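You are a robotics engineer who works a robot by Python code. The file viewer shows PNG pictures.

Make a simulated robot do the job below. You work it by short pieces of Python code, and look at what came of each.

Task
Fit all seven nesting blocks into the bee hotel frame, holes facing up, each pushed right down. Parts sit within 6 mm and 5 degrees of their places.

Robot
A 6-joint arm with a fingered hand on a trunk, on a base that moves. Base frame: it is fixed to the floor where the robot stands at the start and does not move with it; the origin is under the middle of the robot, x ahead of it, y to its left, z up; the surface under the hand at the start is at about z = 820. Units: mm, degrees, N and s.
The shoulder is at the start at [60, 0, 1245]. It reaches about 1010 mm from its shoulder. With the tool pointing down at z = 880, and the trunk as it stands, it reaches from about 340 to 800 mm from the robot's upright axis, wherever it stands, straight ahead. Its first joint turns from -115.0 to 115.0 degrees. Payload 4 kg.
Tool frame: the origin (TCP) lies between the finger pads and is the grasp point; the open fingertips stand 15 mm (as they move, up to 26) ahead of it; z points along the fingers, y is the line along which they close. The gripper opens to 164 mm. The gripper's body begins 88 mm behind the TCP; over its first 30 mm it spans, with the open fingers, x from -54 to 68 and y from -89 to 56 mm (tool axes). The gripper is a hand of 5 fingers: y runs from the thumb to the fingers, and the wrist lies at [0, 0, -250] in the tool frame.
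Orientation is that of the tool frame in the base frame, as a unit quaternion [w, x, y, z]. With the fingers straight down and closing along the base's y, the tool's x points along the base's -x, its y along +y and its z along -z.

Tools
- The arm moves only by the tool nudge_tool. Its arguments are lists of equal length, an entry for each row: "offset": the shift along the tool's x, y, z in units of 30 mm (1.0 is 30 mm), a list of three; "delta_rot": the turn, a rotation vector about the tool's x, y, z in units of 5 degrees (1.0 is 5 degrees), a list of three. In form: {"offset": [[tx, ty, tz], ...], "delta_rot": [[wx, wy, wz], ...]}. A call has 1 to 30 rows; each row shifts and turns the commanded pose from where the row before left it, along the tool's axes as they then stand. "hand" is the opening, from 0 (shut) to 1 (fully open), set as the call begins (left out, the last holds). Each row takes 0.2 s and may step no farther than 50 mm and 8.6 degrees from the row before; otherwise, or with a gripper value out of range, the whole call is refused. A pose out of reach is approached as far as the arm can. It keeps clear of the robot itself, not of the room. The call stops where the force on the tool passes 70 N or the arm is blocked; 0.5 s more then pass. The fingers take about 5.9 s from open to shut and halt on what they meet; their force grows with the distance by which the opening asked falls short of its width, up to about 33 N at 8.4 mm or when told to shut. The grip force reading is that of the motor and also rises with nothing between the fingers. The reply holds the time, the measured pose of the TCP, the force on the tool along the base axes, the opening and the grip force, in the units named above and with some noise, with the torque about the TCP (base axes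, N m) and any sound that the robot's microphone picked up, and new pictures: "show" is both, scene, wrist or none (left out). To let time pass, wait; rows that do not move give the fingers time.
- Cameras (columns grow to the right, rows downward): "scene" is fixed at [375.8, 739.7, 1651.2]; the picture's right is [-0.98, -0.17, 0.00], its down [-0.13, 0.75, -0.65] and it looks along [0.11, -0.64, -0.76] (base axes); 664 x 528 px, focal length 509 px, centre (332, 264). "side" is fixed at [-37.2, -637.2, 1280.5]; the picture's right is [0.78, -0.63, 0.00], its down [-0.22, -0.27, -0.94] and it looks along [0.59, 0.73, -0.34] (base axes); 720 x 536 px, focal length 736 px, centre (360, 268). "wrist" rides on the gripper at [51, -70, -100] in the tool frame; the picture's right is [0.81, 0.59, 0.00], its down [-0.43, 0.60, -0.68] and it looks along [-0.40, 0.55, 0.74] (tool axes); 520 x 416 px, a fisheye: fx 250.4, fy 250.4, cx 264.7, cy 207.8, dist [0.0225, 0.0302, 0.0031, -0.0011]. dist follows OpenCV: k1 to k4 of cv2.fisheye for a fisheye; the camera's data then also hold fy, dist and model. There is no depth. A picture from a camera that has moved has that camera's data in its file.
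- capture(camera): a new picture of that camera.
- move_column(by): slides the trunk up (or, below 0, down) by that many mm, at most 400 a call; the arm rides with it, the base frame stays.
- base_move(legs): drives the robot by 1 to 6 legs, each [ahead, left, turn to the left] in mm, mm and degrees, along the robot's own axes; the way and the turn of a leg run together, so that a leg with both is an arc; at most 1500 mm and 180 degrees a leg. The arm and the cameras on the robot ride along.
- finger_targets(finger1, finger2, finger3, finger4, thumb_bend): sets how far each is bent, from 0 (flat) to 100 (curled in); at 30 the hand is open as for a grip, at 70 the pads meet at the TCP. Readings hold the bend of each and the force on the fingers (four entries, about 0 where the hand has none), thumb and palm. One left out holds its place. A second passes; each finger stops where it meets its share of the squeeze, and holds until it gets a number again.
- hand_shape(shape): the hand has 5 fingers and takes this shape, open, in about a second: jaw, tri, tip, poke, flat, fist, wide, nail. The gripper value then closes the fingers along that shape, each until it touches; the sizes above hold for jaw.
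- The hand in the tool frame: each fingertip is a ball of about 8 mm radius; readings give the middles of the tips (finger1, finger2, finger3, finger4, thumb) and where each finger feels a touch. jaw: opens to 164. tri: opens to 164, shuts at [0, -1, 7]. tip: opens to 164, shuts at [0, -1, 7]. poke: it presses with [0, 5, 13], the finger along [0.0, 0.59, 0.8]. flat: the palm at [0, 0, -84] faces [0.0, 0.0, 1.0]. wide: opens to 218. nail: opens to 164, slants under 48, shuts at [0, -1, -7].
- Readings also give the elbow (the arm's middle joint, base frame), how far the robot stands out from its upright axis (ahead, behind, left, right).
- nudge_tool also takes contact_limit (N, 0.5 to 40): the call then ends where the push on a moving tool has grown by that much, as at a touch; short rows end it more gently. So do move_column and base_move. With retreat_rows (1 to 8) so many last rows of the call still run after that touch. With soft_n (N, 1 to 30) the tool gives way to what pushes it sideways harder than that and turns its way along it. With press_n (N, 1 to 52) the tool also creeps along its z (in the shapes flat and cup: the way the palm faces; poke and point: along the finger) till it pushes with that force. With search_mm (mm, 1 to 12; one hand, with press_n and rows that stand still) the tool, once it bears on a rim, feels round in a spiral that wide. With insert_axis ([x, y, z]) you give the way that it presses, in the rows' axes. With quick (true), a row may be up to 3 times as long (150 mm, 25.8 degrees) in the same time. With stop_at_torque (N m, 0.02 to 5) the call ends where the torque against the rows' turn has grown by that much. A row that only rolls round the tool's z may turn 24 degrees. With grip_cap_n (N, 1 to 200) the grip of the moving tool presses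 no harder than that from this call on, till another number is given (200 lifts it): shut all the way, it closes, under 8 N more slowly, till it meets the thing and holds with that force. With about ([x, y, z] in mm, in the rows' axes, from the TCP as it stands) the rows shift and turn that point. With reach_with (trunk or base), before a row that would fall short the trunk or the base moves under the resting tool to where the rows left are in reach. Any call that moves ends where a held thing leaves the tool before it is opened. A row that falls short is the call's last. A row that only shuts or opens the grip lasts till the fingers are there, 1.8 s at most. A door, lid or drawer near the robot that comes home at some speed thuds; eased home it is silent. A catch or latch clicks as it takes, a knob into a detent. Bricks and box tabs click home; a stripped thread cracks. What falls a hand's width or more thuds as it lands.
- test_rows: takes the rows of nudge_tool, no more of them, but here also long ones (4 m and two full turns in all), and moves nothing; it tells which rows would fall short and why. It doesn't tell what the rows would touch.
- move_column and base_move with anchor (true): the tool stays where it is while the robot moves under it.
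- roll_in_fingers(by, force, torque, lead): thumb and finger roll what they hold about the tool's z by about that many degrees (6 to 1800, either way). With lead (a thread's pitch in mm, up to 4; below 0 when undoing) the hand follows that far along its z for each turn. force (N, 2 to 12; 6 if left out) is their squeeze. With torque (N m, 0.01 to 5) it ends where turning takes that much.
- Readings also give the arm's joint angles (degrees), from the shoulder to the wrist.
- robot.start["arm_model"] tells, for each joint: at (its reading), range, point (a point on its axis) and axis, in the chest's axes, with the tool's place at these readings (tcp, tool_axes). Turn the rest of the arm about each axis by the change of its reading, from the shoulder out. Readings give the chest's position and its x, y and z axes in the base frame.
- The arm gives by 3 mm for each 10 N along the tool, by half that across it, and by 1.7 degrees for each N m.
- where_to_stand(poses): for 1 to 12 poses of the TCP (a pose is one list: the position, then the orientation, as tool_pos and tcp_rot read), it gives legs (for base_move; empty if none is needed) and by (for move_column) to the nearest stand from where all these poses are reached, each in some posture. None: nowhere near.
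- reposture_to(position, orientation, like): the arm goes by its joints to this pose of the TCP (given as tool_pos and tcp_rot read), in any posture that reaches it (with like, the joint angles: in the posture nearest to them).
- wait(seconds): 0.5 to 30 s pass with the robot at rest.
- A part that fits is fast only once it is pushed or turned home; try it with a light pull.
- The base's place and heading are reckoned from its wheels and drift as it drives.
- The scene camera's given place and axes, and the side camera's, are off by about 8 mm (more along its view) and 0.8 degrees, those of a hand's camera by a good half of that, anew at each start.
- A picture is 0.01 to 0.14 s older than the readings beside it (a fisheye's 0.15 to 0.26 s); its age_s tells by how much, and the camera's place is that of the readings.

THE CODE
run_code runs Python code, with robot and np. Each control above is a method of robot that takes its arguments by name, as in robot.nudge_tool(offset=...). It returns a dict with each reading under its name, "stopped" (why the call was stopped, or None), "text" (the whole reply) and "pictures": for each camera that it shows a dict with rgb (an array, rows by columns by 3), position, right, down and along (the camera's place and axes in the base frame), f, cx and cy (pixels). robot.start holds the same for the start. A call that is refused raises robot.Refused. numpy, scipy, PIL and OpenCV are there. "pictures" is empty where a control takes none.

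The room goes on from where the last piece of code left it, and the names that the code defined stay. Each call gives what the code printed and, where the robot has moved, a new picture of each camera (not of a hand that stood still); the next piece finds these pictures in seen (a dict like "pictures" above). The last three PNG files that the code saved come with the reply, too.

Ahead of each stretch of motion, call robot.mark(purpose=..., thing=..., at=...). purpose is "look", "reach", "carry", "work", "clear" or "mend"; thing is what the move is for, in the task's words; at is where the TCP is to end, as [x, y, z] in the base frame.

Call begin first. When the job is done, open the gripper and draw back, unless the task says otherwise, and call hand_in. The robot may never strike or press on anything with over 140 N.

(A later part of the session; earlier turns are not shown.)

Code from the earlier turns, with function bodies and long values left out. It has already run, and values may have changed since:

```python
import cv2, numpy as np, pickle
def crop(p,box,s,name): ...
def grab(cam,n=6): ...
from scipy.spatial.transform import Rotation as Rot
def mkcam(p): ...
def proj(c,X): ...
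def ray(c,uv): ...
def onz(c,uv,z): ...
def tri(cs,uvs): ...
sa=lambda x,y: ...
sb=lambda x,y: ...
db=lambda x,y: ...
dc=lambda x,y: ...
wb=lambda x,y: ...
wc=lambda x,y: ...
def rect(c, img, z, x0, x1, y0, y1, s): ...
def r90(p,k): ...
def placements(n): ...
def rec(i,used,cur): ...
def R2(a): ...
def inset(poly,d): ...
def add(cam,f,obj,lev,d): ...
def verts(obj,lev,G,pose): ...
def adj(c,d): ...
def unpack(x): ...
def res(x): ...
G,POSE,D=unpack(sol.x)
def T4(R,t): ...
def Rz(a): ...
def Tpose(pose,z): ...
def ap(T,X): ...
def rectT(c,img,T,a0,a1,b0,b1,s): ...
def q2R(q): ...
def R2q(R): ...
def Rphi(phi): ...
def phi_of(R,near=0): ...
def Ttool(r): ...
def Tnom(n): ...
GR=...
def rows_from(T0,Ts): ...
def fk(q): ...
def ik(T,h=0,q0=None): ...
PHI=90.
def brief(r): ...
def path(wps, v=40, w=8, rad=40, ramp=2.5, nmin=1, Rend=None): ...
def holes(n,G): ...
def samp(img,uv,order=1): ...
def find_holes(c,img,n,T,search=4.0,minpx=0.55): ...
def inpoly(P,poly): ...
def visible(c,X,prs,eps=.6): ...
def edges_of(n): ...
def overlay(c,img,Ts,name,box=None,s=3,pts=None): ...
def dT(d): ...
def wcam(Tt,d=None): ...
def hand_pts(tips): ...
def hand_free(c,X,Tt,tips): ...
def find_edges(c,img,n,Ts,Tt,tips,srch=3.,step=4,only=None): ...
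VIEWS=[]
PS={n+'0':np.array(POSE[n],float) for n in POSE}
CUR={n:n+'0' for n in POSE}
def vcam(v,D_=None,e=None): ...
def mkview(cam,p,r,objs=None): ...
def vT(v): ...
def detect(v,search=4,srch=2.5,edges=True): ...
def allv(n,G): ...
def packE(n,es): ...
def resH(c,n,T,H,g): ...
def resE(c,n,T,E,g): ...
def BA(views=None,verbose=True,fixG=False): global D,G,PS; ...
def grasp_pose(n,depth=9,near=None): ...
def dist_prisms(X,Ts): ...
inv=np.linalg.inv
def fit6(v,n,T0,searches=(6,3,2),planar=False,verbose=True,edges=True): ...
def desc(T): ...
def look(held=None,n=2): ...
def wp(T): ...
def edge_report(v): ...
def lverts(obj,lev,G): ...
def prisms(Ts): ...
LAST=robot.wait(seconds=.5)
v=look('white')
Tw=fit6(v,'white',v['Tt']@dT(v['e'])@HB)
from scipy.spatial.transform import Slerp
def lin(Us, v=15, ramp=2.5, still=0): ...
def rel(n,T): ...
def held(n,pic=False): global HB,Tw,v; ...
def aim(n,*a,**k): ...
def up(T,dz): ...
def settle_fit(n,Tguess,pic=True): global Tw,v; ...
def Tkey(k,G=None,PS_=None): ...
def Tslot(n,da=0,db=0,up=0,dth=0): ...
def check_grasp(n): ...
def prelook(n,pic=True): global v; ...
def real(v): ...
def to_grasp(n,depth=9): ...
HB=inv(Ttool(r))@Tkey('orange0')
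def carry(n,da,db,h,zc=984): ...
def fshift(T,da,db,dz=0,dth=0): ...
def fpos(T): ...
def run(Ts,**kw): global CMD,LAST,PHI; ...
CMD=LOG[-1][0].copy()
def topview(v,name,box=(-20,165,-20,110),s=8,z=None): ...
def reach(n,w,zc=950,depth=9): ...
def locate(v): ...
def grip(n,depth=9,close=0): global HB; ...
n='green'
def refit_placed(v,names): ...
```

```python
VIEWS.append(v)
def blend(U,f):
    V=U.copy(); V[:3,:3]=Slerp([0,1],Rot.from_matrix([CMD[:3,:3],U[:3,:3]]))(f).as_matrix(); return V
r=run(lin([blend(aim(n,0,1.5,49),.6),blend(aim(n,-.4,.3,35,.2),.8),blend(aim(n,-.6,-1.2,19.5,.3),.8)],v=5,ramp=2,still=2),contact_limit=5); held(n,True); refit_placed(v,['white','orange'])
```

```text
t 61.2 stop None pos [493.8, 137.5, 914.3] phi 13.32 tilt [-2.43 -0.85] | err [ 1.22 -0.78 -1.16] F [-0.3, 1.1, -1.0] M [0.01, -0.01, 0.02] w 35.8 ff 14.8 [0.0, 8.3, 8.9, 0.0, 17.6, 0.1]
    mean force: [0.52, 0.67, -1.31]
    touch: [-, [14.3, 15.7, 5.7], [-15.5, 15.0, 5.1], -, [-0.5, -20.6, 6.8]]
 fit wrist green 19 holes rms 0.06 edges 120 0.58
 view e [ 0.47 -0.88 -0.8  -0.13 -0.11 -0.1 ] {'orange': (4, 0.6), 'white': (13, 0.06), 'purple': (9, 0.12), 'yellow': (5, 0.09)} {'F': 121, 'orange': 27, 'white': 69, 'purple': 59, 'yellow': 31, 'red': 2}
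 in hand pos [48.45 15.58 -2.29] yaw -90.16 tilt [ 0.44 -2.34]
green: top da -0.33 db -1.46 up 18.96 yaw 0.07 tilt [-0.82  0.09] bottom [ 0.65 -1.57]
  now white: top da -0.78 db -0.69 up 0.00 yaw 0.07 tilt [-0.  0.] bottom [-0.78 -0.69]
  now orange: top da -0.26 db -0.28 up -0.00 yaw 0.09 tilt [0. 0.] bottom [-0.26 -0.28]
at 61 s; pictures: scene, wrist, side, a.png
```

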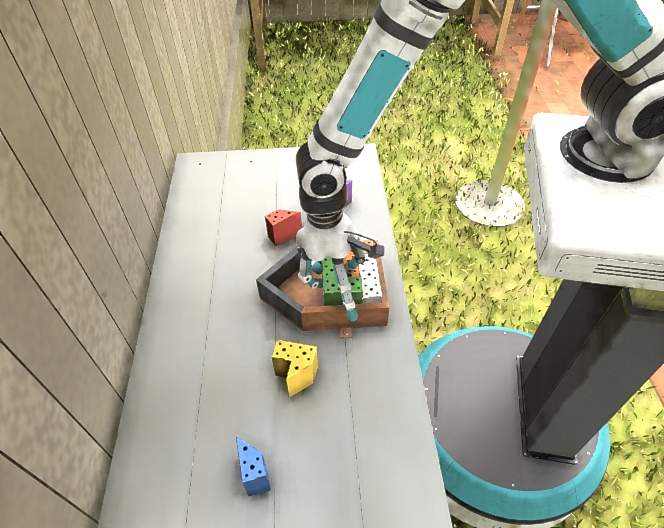

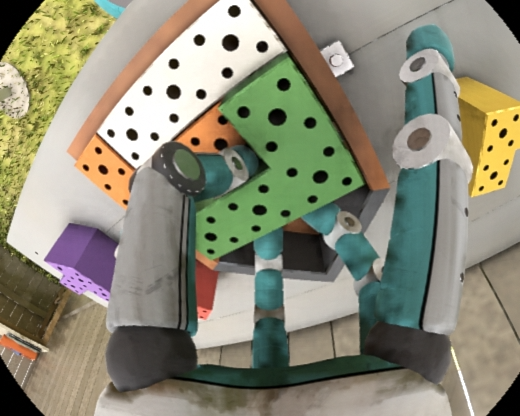

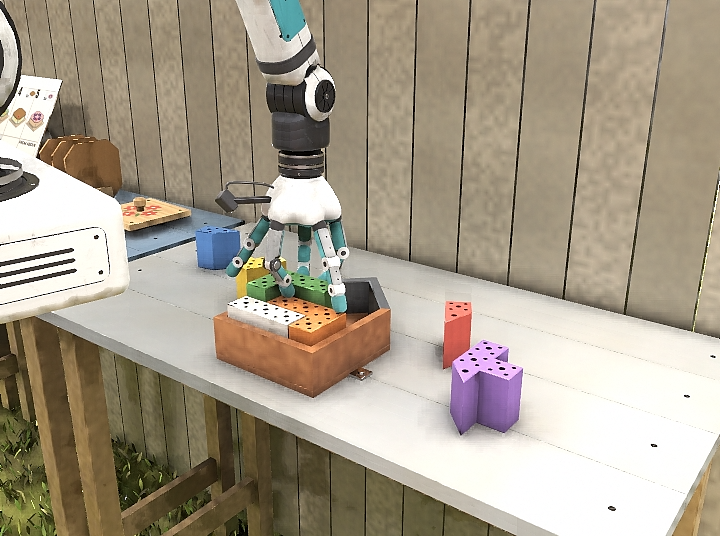

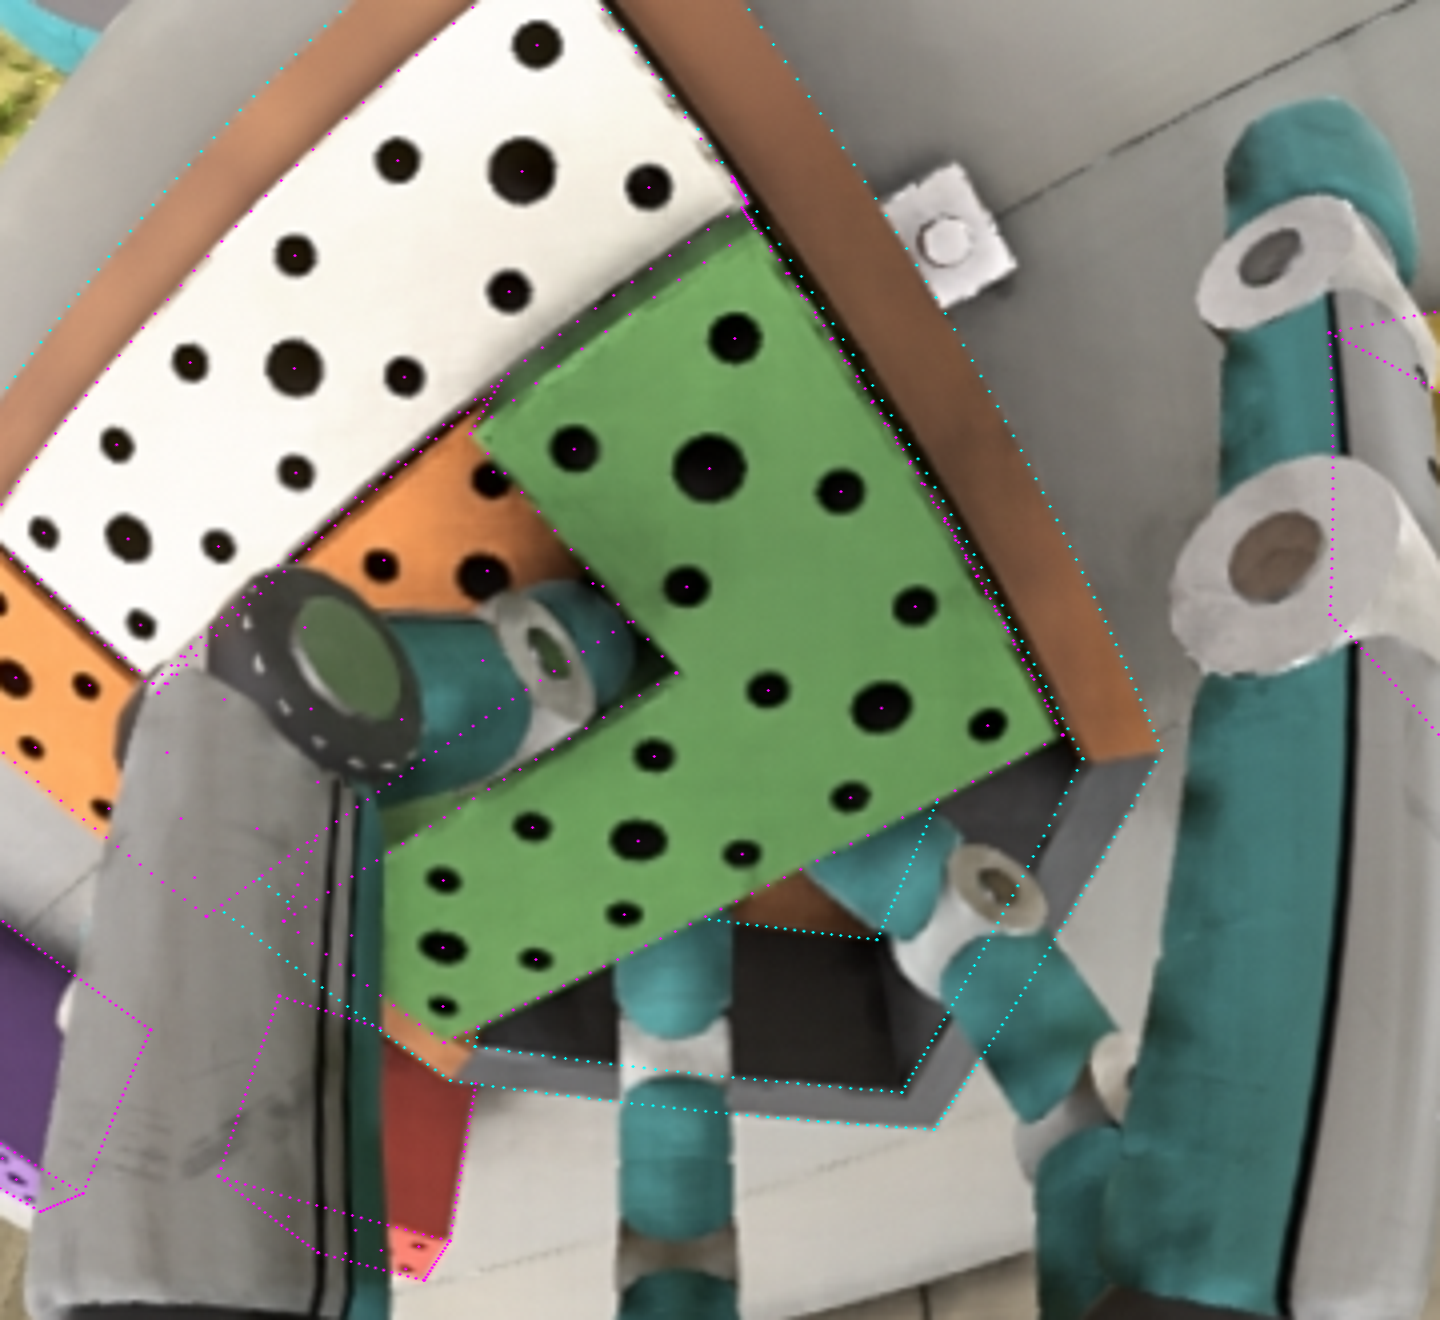

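```python
def update_placed(v,names):
    for k in names:
        T=fit6(v,k,Tkey(CUR[k]),searches=(4,2.5),planar=True,edges=False,verbose=False)
        if T is not None:
            key=k+'_%dx'%len(PS); PS[key]=np.array([T[0,3],T[1,3],np.arctan2(T[1,0],T[0,0])]); CUR[k]=key; v['objs'][k]=key; print('  now',rel(k,T)[:48])
update_placed(v,['orange'])
r=run([aim(n,-.8,-1.3,19.3)])
r=run([CMD],hand=43/164); print(r['fingertips'])
settle_fit(n,Tslot(n)); refit_placed(v,['white','orange'])
```

```text
now orange: top da -0.26 db -0.28 up -0.00 yaw 0.09 
t 61.8 stop None pos [493.9, 137.9, 914.8] phi 13.40 tilt [-2.5  -0.21] | err [ 1.28 -0.88 -0.97] F [-1.0, -0.4, -2.0] M [-0.01, -0.03, 0.01] w 35.8 ff 14.8 [0.0, 8.2, 8.8, 0.0, 17.0, 0.1]
    touch: [-, [15.2, 15.0, 5.8], [-14.8, 15.4, 6.7], -, [-0.2, -19.9, 6.5]]
t 63.3 stop None pos [494.0, 138.0, 914.6] phi 13.50 tilt [-2.59 -0.14] | err [ 1.38 -0.78 -1.17] F [-0.9, 0.0, -0.1] M [0.0, -0.04, 0.02] w 44.4 ff 0.1 [0.1, 0.0, 0.1, 0.0, 0.0, 0.0]
    mean force: [0.13, -0.02, -0.37]
[[108.5, -35.1, -6.7], [17.2, 23.8, 6.2], [-16.9, 23.0, 5.7], [-110.9, -35.8, -9.1], [-0.4, -30.3, 6.4]]
 view e [ 0.37 -0.87 -0.58 -0.05 -0.1   0.08] {'orange': (3, 0.14), 'white': (12, 0.06), 'purple': (8, 0.09)} {'F': 148, 'orange': 33, 'white': 77, 'purple': 52, 'red': 8}
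 fit wrist green 19 holes rms 0.07 edges 130 0.69
green: top da -0.12 db 1.44 up -0.04 yaw 0.12 tilt [-0.13  0.02] bottom [0.03 1.41]
 fit scene green 10 holes rms 0.13 edges 20 1.26
    green: top da -0.97 db 1.18 up 0.75 yaw -0.32 tilt [0.53 0.53] bottom [-1.59  0.55]
 fit side green 11 holes rms 0.06 edges 32 0.69
    green: top da -1.58 db 2.78 up -0.79 yaw 0.35 tilt [ 0.09 -0.1 ] bottom [-1.69  2.9 ]
  now white: top da -0.76 db -0.70 up 0.00 yaw 0.08 tilt [-0.  0.] bottom [-0.76 -0.7 ]
  now orange: top da -0.25 db -0.35 up -0.00 yaw 0.18 tilt [ 0. -0.] bottom [-0.25 -0.35]
at 63 s; pictures: scene, wrist, side, a.png
```

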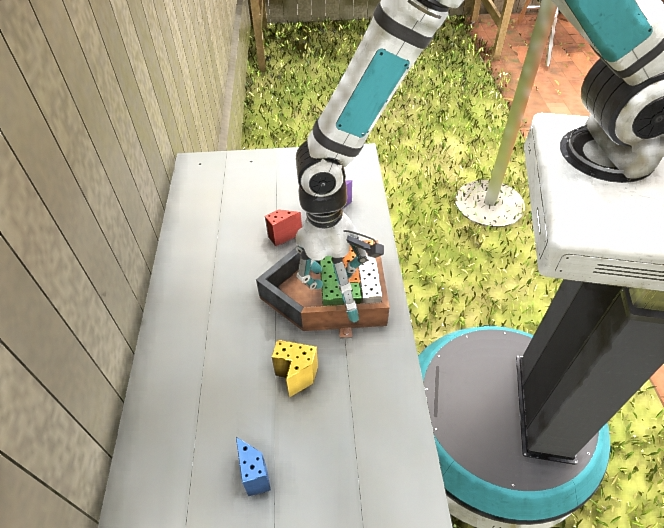

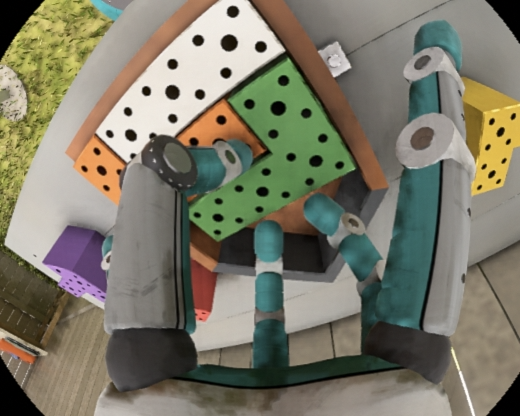

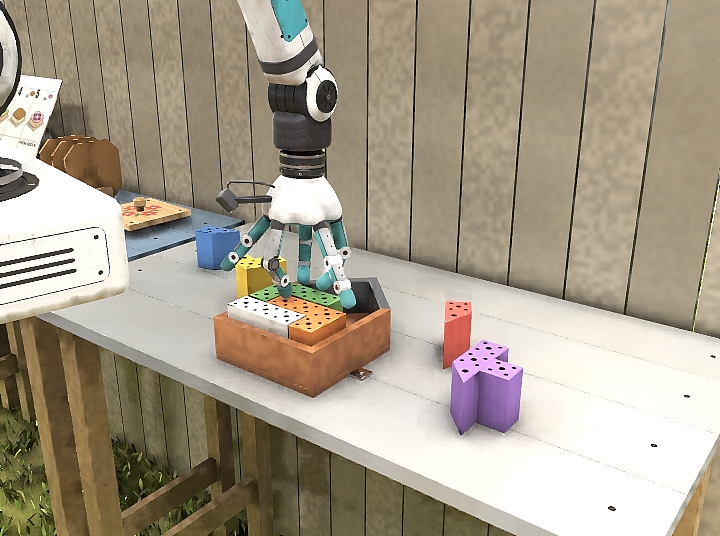

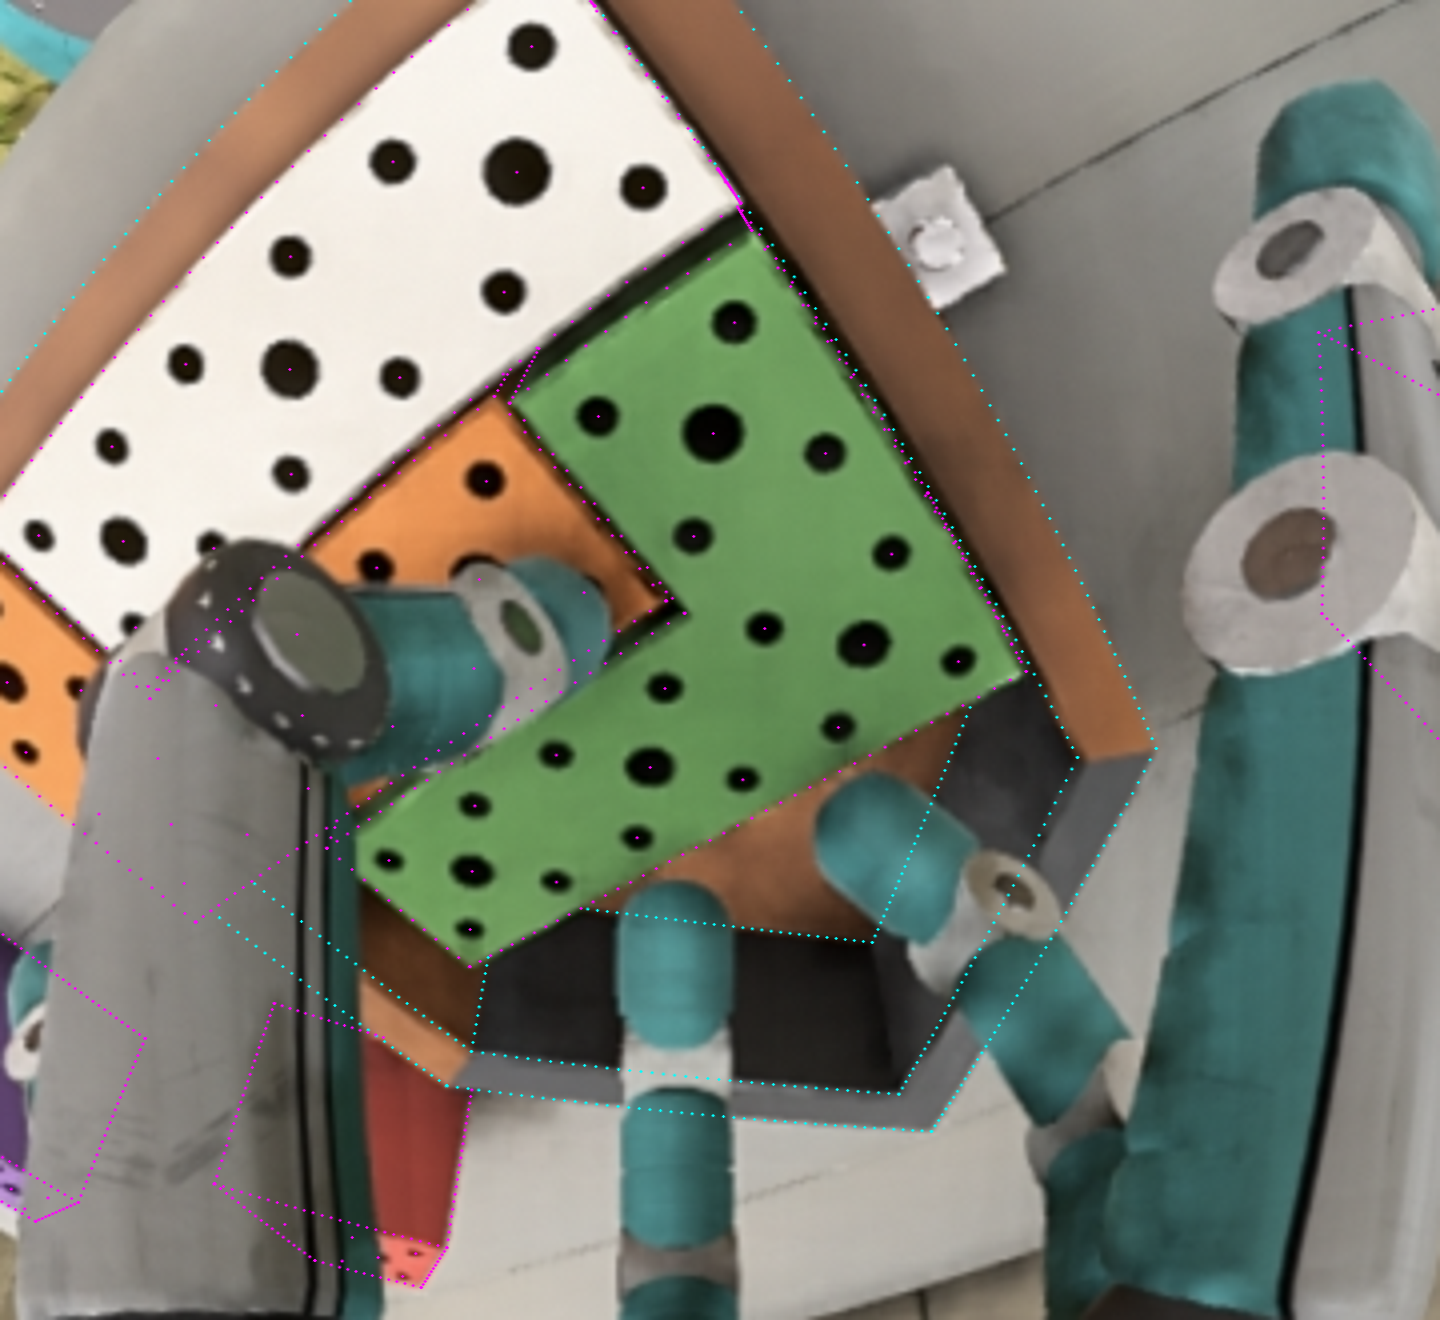

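```python
VIEWS.append(v)
ZT=G['fl']+G['fb']+G['H']-G['FH']
OFF=real(v)[:3,3]-CMD[:3,3]; print(OFF)
m=np.mean(np.array(LAST['fingertips'])[1:3],0); print(ap(inv(Tkey('F0'))@real(v),LAST['fingertips'])-[0,0,ZT])
def tip_pose(m,a,b,z,phi,tilt):
    R=Rphi(phi)@Rot.from_rotvec([np.radians(tilt),0,0]).as_matrix(); p=ap(Tkey('F0'),[a,b,ZT+z])[0]
    return T4(R,p-R@m-OFF)
ph=np.degrees(PS['F0'][2])+90
Us=[tip_pose(m,48,116,11,ph,6),tip_pose(m,48,119,8,ph,10),tip_pose(m,48,118.7,4.3,ph,12)]+[tip_pose(m,48-t,118.7-7.8*t,4.3-2.8*t,ph,12) for t in (.25,.5,.75,1,1,1)]
print(ap(inv(Tkey('F0'))@Us[-1],LAST['fingertips'])-[0,0,ZT])
robot.mark(purpose='work',thing='green nesting block',at=Us[-1][:3,3].tolist())
r=run(Us,contact_limit=7)
settle_fit(n,Tslot(n)); refit_placed(v,['white','orange'])
```

```text
[ 0.48 -0.62 -0.55]
[[-60.78  56.03  25.97]
 [ 30.54 114.12   9.93]
 [ 64.64 113.27  10.25]
 [158.63  54.98  27.01]
 [ 48.04  60.03  11.98]]
[[-62.06  55.99  26.59]
 [ 29.24 110.92   1.72]
 [ 63.34 110.24   2.38]
 [157.34  55.8   29.08]
 [ 46.84  57.96  12.78]]
t 65.3 stop None pos [492.4, 139.3, 910.9] phi 13.79 tilt [-11.5   -2.85] | err [ 1.21  0.26 -0.01] F [0.7, 0.3, 0.1] M [0.0, -0.01, 0.0] w 44.8 ff 0.1 [0.1, 0.6, 0.4, 0.0, 0.1, 0.0]
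    mean force: [0.65, 0.19, -0.01]
    touch: [-, [17.3, 16.6, 8.5], [-16.0, 16.8, 8.8], -, -]
 view e [-0.24 -0.47  0.42  0.05 -0.04  0.01] {'orange': (2, 0.3), 'white': (12, 0.08), 'purple': (8, 0.07)} {'F': 166, 'orange': 31, 'white': 76, 'purple': 41, 'red': 6}
 fit wrist green 19 holes rms 0.08 edges 113 0.86
green: top da -0.26 db -1.68 up 0.03 yaw 0.07 tilt [-0.19  0.27] bottom [-0.04 -2.  ]
 fit scene green 7 holes rms 0.05 edges 19 0.78
    green: top da -2.50 db -1.56 up 2.19 yaw -0.07 tilt [1.04 0.33] bottom [-3.73 -1.95]
 fit side green 15 holes rms 0.06 edges 25 0.41
    green: top da -1.55 db -0.57 up -0.72 yaw 0.36 tilt [0.01 0.17] bottom [-1.56 -0.78]
  now white: top da -0.77 db -0.68 up 0.00 yaw 0.05 tilt [-0.  0.] bottom [-0.77 -0.68]
  now orange: top da -0.23 db -0.49 up 0.00 yaw 0.18 tilt [-0.  0.] bottom [-0.23 -0.49]
at 65 s; pictures: scene, wrist, side, a.png
```

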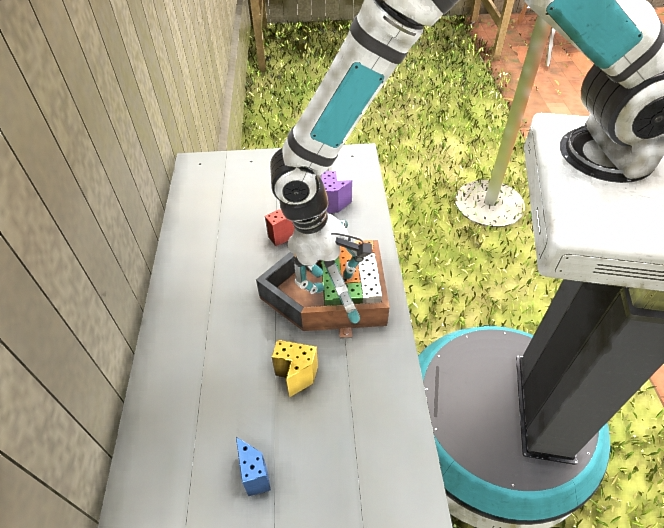

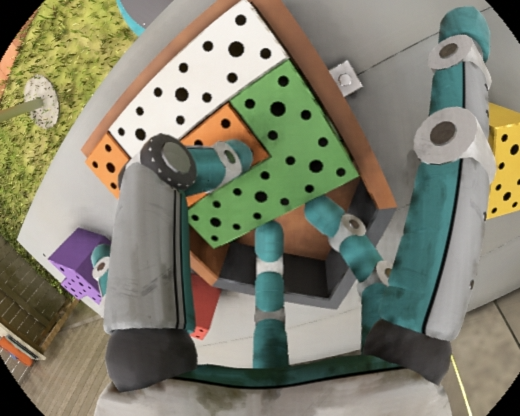

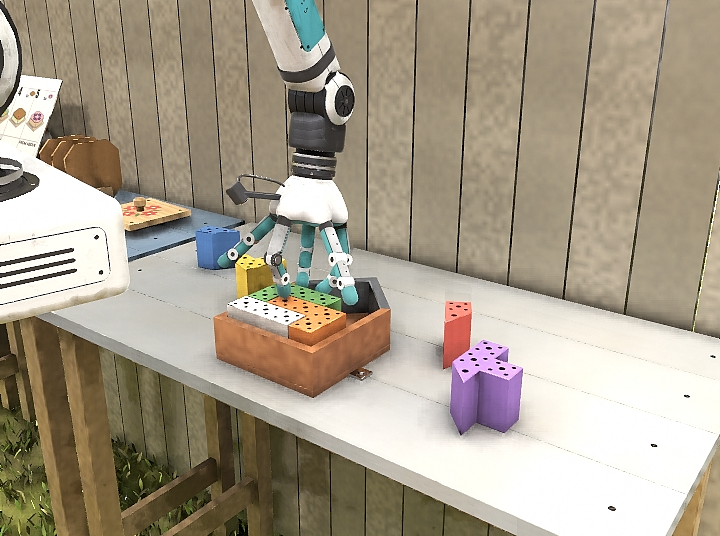

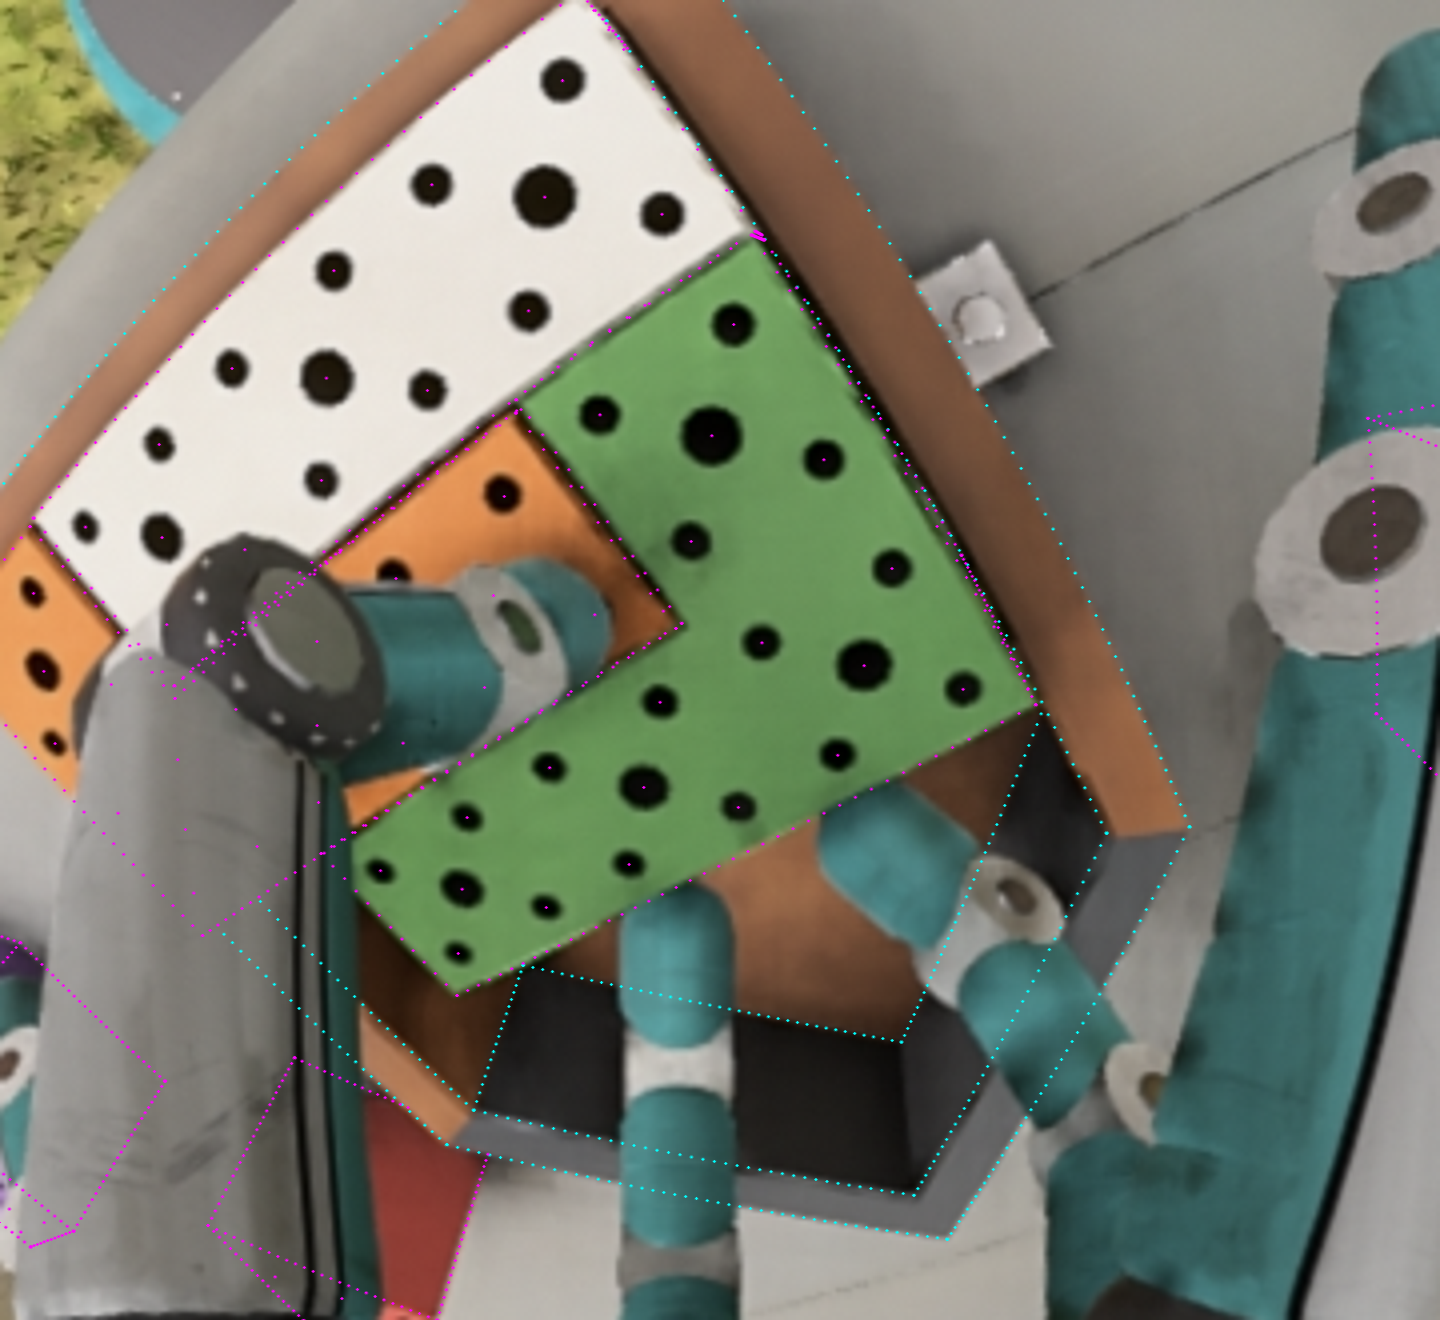

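```python
update_placed(v,['orange']); VIEWS.pop(); VIEWS.append(v)
GR['purple']=((33.7,20.2),189); check_grasp('purple')
n='purple'; g=grasp_pose(n,8.5); g0=np.r_[fshift(CMD,0,6)[:3,3],PHI]
robot.mark(purpose='reach',thing=n+' nesting block',at=g[:3].tolist())
Ts=path([np.r_[g0[:2],955,g0[3]],np.r_[g[:2],950,g[3]],g+[0,0,30,0]],v=32,w=8.3,rad=35,ramp=3); Ts+=[Ts[-1]]*2; print(len(Ts),g)
r=run(Ts,hand=92/164); print(r['fingertips']); prelook(n); print(real(v)[:3,3]-CMD[:3,3])
```

```text
now orange: top da -0.23 db -0.49 up 0.00 yaw 0.18 t
purple [ 548.03 -149.74  886.31  112.15] 
 f1 [(72.1, 'purple'), (65.3, 'purple'), (58.7, 'purple'), (53.6, 'purple'), (50.0, 'purple'), (46.6, 'purple')] 
 f4 [(67.4, 'purple'), (60.2, 'purple'), (53.2, 'purple'), (47.6, 'purple'), (43.5, 'purple'), (39.5, 'purple')]
18 [ 548.03 -149.74  886.81  112.15]
t 69.2 stop None pos [550.5, -149.5, 916.8] phi 112.37 tilt [-0.04  0.22] | err [ 2.47  0.24 -0.01] F [-0.1, -0.2, -0.2] M [-0.02, -0.01, 0.01] w 91.6 ff 0.0 [0.0, 0.0, 0.0, 0.0, 0.0, 0.0]
    mean force: [0.2, 0.14, -0.26]
[[111.7, -35.9, -10.1], [32.2, 43.5, 7.3], [-31.8, 43.4, 5.3], [-113.1, -36.7, -11.1], [-0.3, -53.2, 6.6]]
 view e [ 1.38  0.17  0.58  0.11 -0.17 -0.22] {'green': (4, 0.23), 'orange': (2, 0.16), 'purple': (16, 0.05), 'red': (6, 0.07)} {'F': 79, 'green': 19, 'orange': 11, 'purple': 185, 'yellow': 7, 'red': 61, 'blue': 2}
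 TCP in block [[34.08 21.28 27.91]]
 tips [(72.0, 'purple'), (15.5, 'purple'), (14.5, 'purple'), (70.3, 'purple'), (15.4, 'purple')]
[ 1.14 -0.13 -0.59]
at 69 s; pictures: scene, wrist, side, a.png
```

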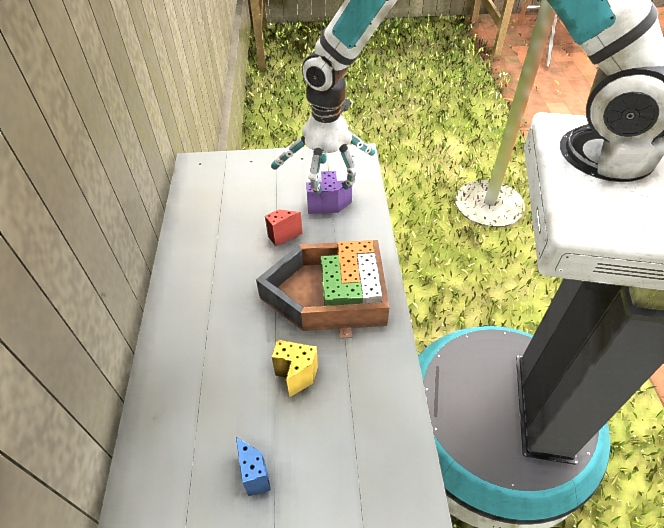

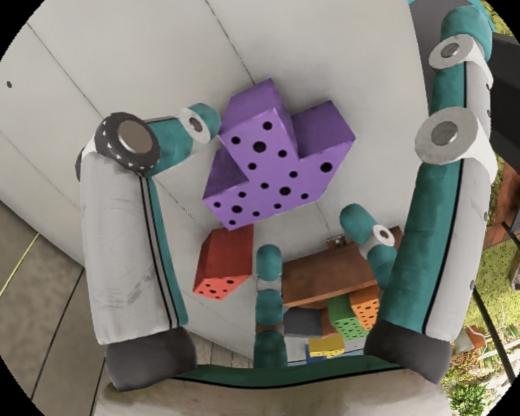

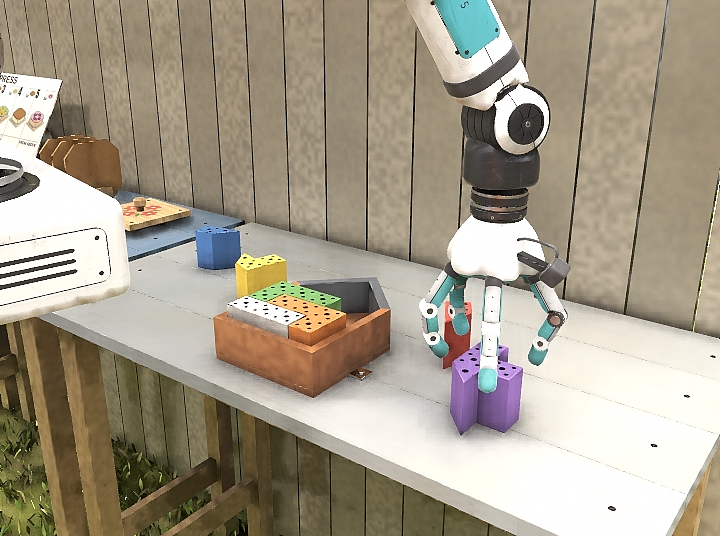

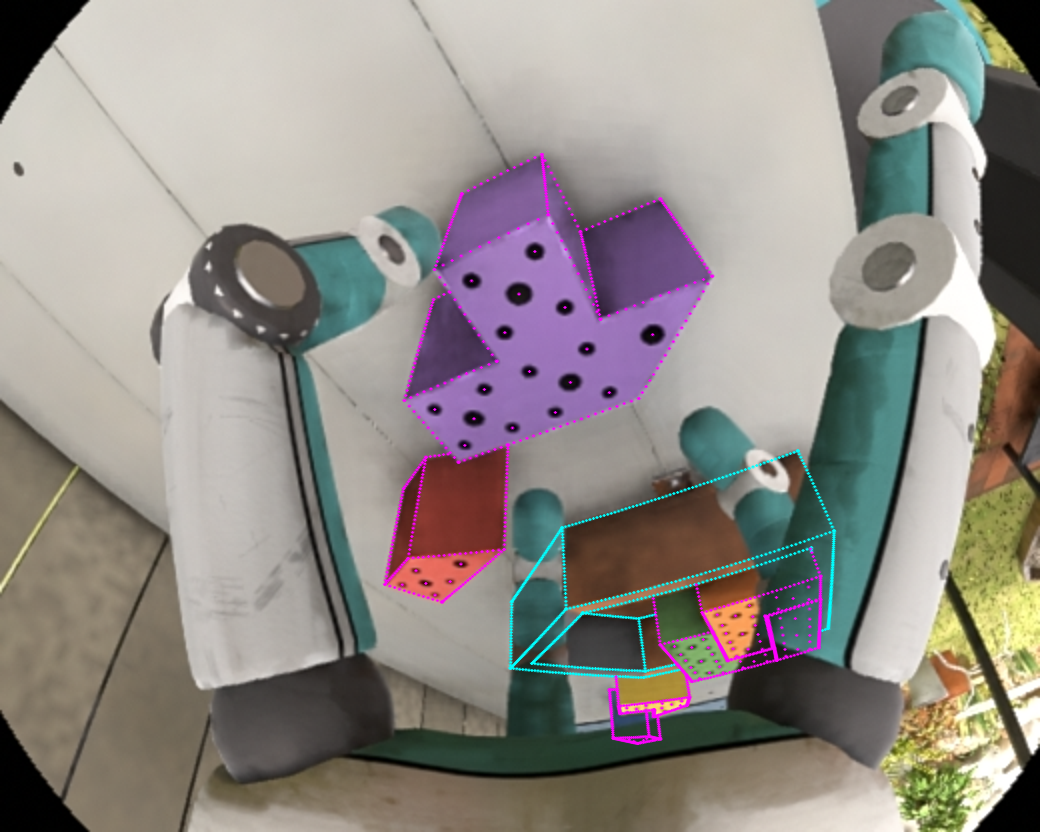

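```python
U=to_grasp(n,8); print(U[:3,3]-CMD[:3,3])
r=run(lin([up(U,22),U],v=10),hand=86/164)
def fing(**k):
    global LAST
    LAST=robot.finger_targets(**k); brief(LAST); print(LAST['fingertips'],LAST['bend']); return LAST
r=fing(finger1=0,finger2=70,finger3=70,finger4=0,thumb_bend=70)
HB=inv(CMD)@Tkey(CUR[n]); held(n); print(desc(inv(Tkey(CUR[n]))@Tw)); print(ap(inv(HB),r['fingertips']))
```

```text
[ -1.14   0.13 -28.91]
t 70.8 stop None pos [547.6, -149.3, 887.6] phi 112.37 tilt [-0.04  0.22] | err [ 0.71  0.31 -0.29] F [0.0, 0.2, 0.0] M [-0.01, -0.03, -0.03] w 86.0 ff 0.0 [0.1, 0.1, 0.1, 0.0, 0.0, 0.0]
t 72.0 stop None pos [548.6, -149.8, 887.7] phi 112.37 tilt [-0.02  0.11] | err [ 1.71 -0.19 -0.19] F [-0.3, -0.8, 2.8] M [-0.07, 0.0, -0.01] w 107.4 ff 4.4 [0.0, 1.8, 2.2, 0.0, 5.4, 0.0]
    mean force: [-0.02, -0.85, 1.03]
    touch: [-, [22.5, 31.0, 10.7], [-25.8, 31.2, 11.2], -, [-1.2, -37.2, 14.0]]
[[118.3, -38.2, -17.4], [26.7, 37.3, 10.9], [-27.0, 37.8, 10.9], [-109.9, -36.5, -10.1], [0.6, -42.3, 13.7]] [0.0, 51.0, 51.0, 8.0, 61.0]
 fit wrist purple 16 holes rms 0.07 edges 159 0.36
 view e [ 0.71  0.25 -0.04  0.02 -0.05 -0.07] {'red': (2, 0.13)} {'F': 53, 'green': 12, 'orange': 3, 'red': 17}
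 in hand pos [13.78 38.86 -0.28] yaw -80.61 tilt [-0.15 -0.  ]
purple: top da 220.15 db -32.25 up -10.19 yaw 179.53 tilt [0.08 0.09] bottom [220.06 -32.35]
pos [-2.37  0.12 -0.25] yaw -0.10 tilt [0.08 0.09]
[[ 93.09 -90.58  16.85]
 [  3.64 -12.46 -11.22]
 [ -5.61  40.44 -11.07]
 [ 54.17 134.3   10.15]
 [ 77.91  26.29 -13.94]]
at 72 s; pictures: scene, wrist, side
```

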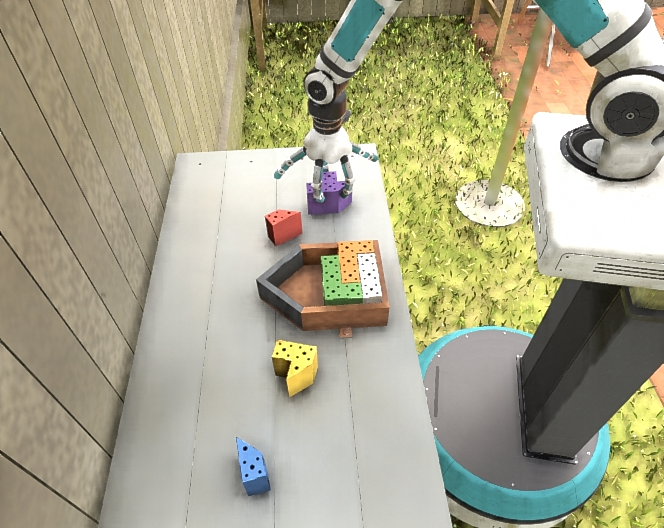

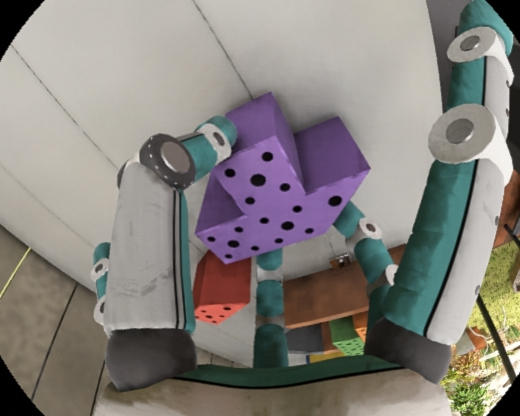

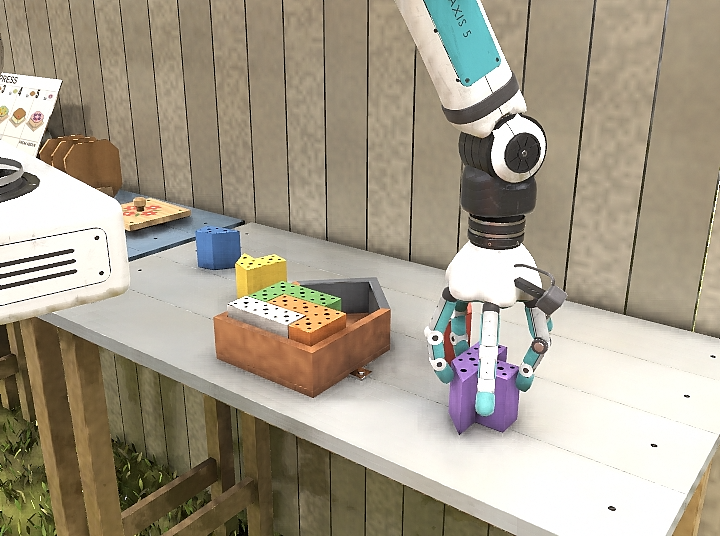

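```python
LAST=robot.wait(seconds=.8); brief(LAST); print(LAST['fingertips'],LAST['bend']); held(n); print(desc(inv(Tkey(CUR[n]))@Tw)); print(ap(inv(HB),LAST['fingertips']))
```

```text
t 72.8 stop None pos [548.6, -149.8, 887.7] phi 112.37 tilt [-0.02  0.11] | err [ 1.71 -0.19 -0.19] F [0.5, -1.5, 2.5] M [-0.07, -0.01, -0.01] w 101.1 ff 4.9 [0.1, 1.9, 2.2, 0.1, 5.7, 0.1]
    mean force: [-0.49, -1.96, 3.21]
    touch: [-, [23.9, 30.9, 11.7], [-26.3, 31.2, 10.3], -, [-0.4, -36.2, 15.9]]
[[113.3, -36.7, -12.3], [26.7, 36.1, 12.1], [-27.0, 37.8, 10.9], [-109.9, -36.5, -10.1], [0.8, -41.9, 15.7]] [0.0, 50.0, 50.0, 8.0, 63.0]
 fit wrist purple 15 holes rms 0.05 edges 150 0.42
 view e [ 0.6   0.44  0.06  0.03 -0.05 -0.07] {'red': (1, 0.21)} {'F': 50, 'green': 12, 'orange': 3, 'red': 16}
 in hand pos [13.45 39.42  0.07] yaw -80.55 tilt [-0.13 -0.04]
purple: top da 219.37 db -31.95 up -10.65 yaw 179.47 tilt [0.11 0.08] bottom [219.23 -32.04]
pos [-3.19  0.45 -0.69] yaw -0.16 tilt [0.11 0.08]
[[ 91.48 -86.03  12.2 ]
 [  5.46 -12.5  -12.06]
 [ -5.04  40.19 -10.74]
 [ 54.63 134.12  10.5 ]
 [ 78.15  25.87 -15.54]]
at 73 s; pictures: scene, wrist, side
```

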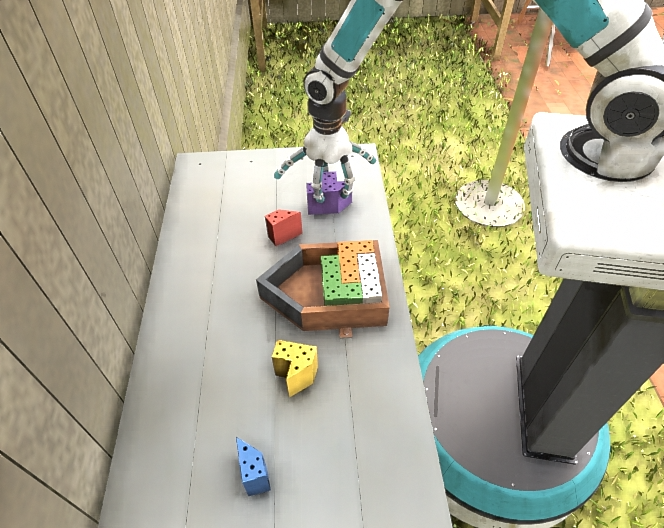

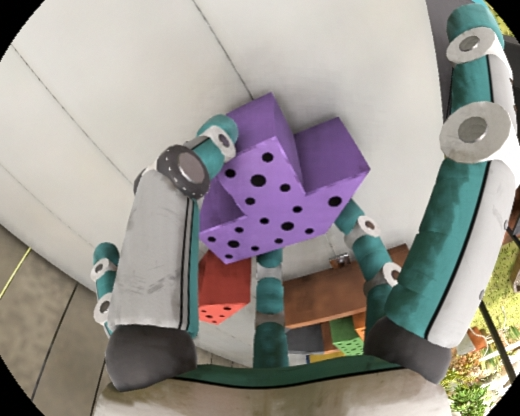

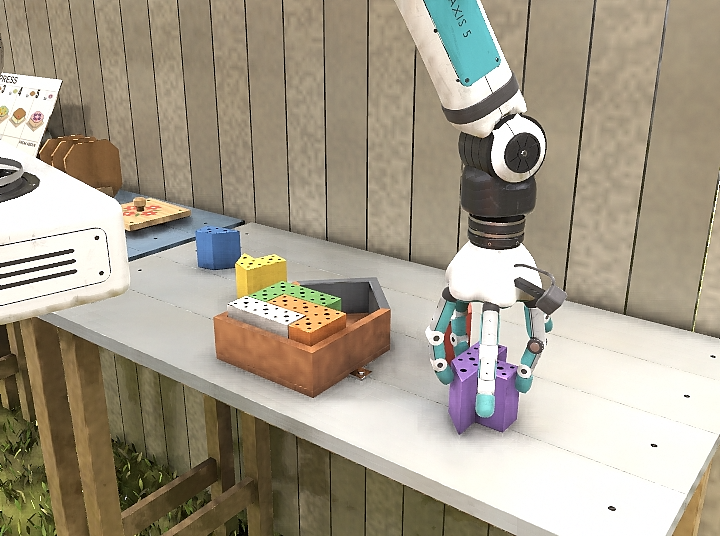

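```python
robot.mark(purpose='mend',thing='purple nesting block',at=CMD[:3,3].tolist())
r=run([CMD],hand=86/164); print(r['fingertips'],r['bend'])
v=look(n); T=fit6(v,n,v['Tt']@HB); HB=inv(v['Tt'])@T; print(desc(HB)); print(ap(inv(HB),[[0,0,0]]+r['fingertips']))
```

```text
t 73.4 stop None pos [547.4, -149.5, 886.7] phi 112.37 tilt [-0.04  0.22] | err [ 0.51  0.11 -1.19] F [-0.7, -0.2, 0.5] M [-0.03, -0.03, 0.0] w 23.8 ff 0.0 [0.1, 0.2, 0.1, 0.0, 0.6, 0.1]
    mean force: [-0.15, -1.3, 2.0]
    touch: [-, -, -, -, [-1.7, -36.6, 15.7]]
[[113.5, -37.1, -12.4], [27.9, 37.4, 12.3], [-27.4, 39.1, 12.0], [-109.9, -36.5, -10.1], [0.1, -43.8, 15.9]] [0.0, 50.0, 50.0, 8.0, 63.0]
 fit wrist purple 16 holes rms 0.07 edges 151 0.35
pos [13.39 39.02 -1.02] yaw -80.51 tilt [-0.08 -0.01]
[[ 36.28  19.64  -0.99]
 [ 91.58 -86.2   11.25]
 [  3.99 -14.03 -13.34]
 [ -6.81  40.24 -12.96]
 [ 54.15 134.04   9.28]
 [ 79.49  26.79 -16.89]]
at 74 s; pictures: scene, wrist, side
```

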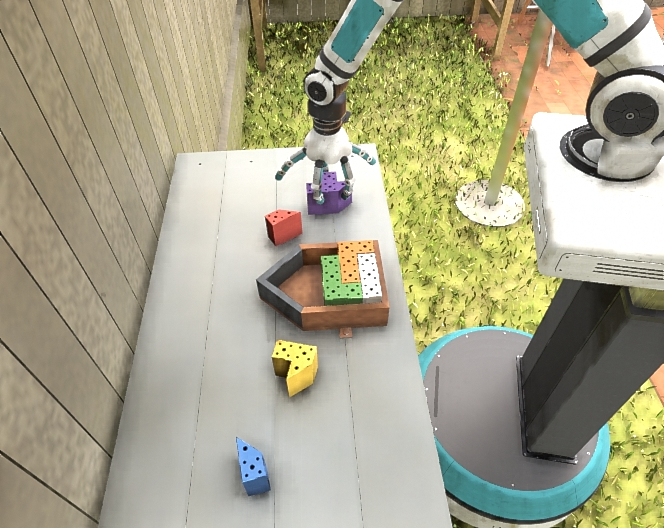

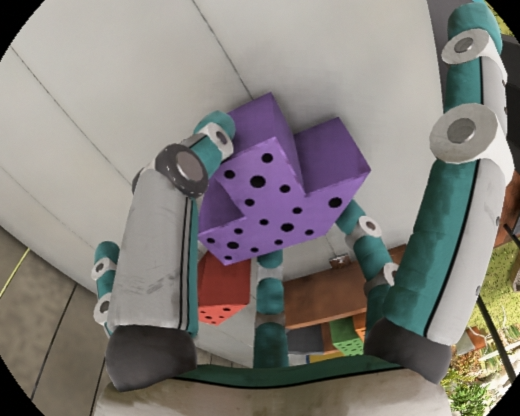

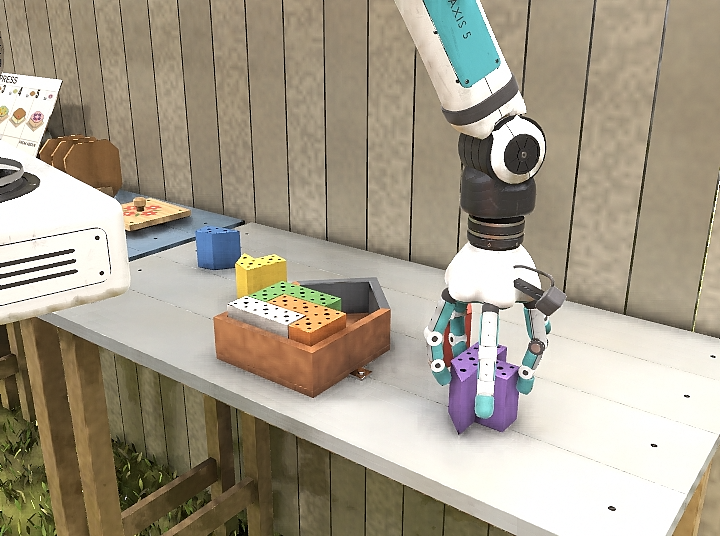

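```python
LAST=robot.wait(seconds=1.0); brief(LAST); print(LAST['fingertips'],LAST['bend'],LAST['shape'])
```

```text
t 75.2 stop None pos [547.5, -149.4, 886.8] phi 112.37 tilt [-0.04  0.22] | err [ 0.61  0.21 -1.09] F [-0.2, -0.3, -0.1] M [-0.04, 0.0, -0.03] w 89.0 ff 0.1 [0.0, 0.0, 0.0, 0.1, 0.0, 0.0]
    mean force: [0.09, -0.08, -0.19]
[[113.2, -36.1, -10.6], [31.2, 43.0, 6.4], [-31.7, 43.8, 7.3], [-110.6, -36.2, -9.1], [1.2, -50.5, 7.2]] [0.0, 48.0, 47.0, 0.0, 49.0] tri
at 75 s; pictures: scene, wrist, side
```

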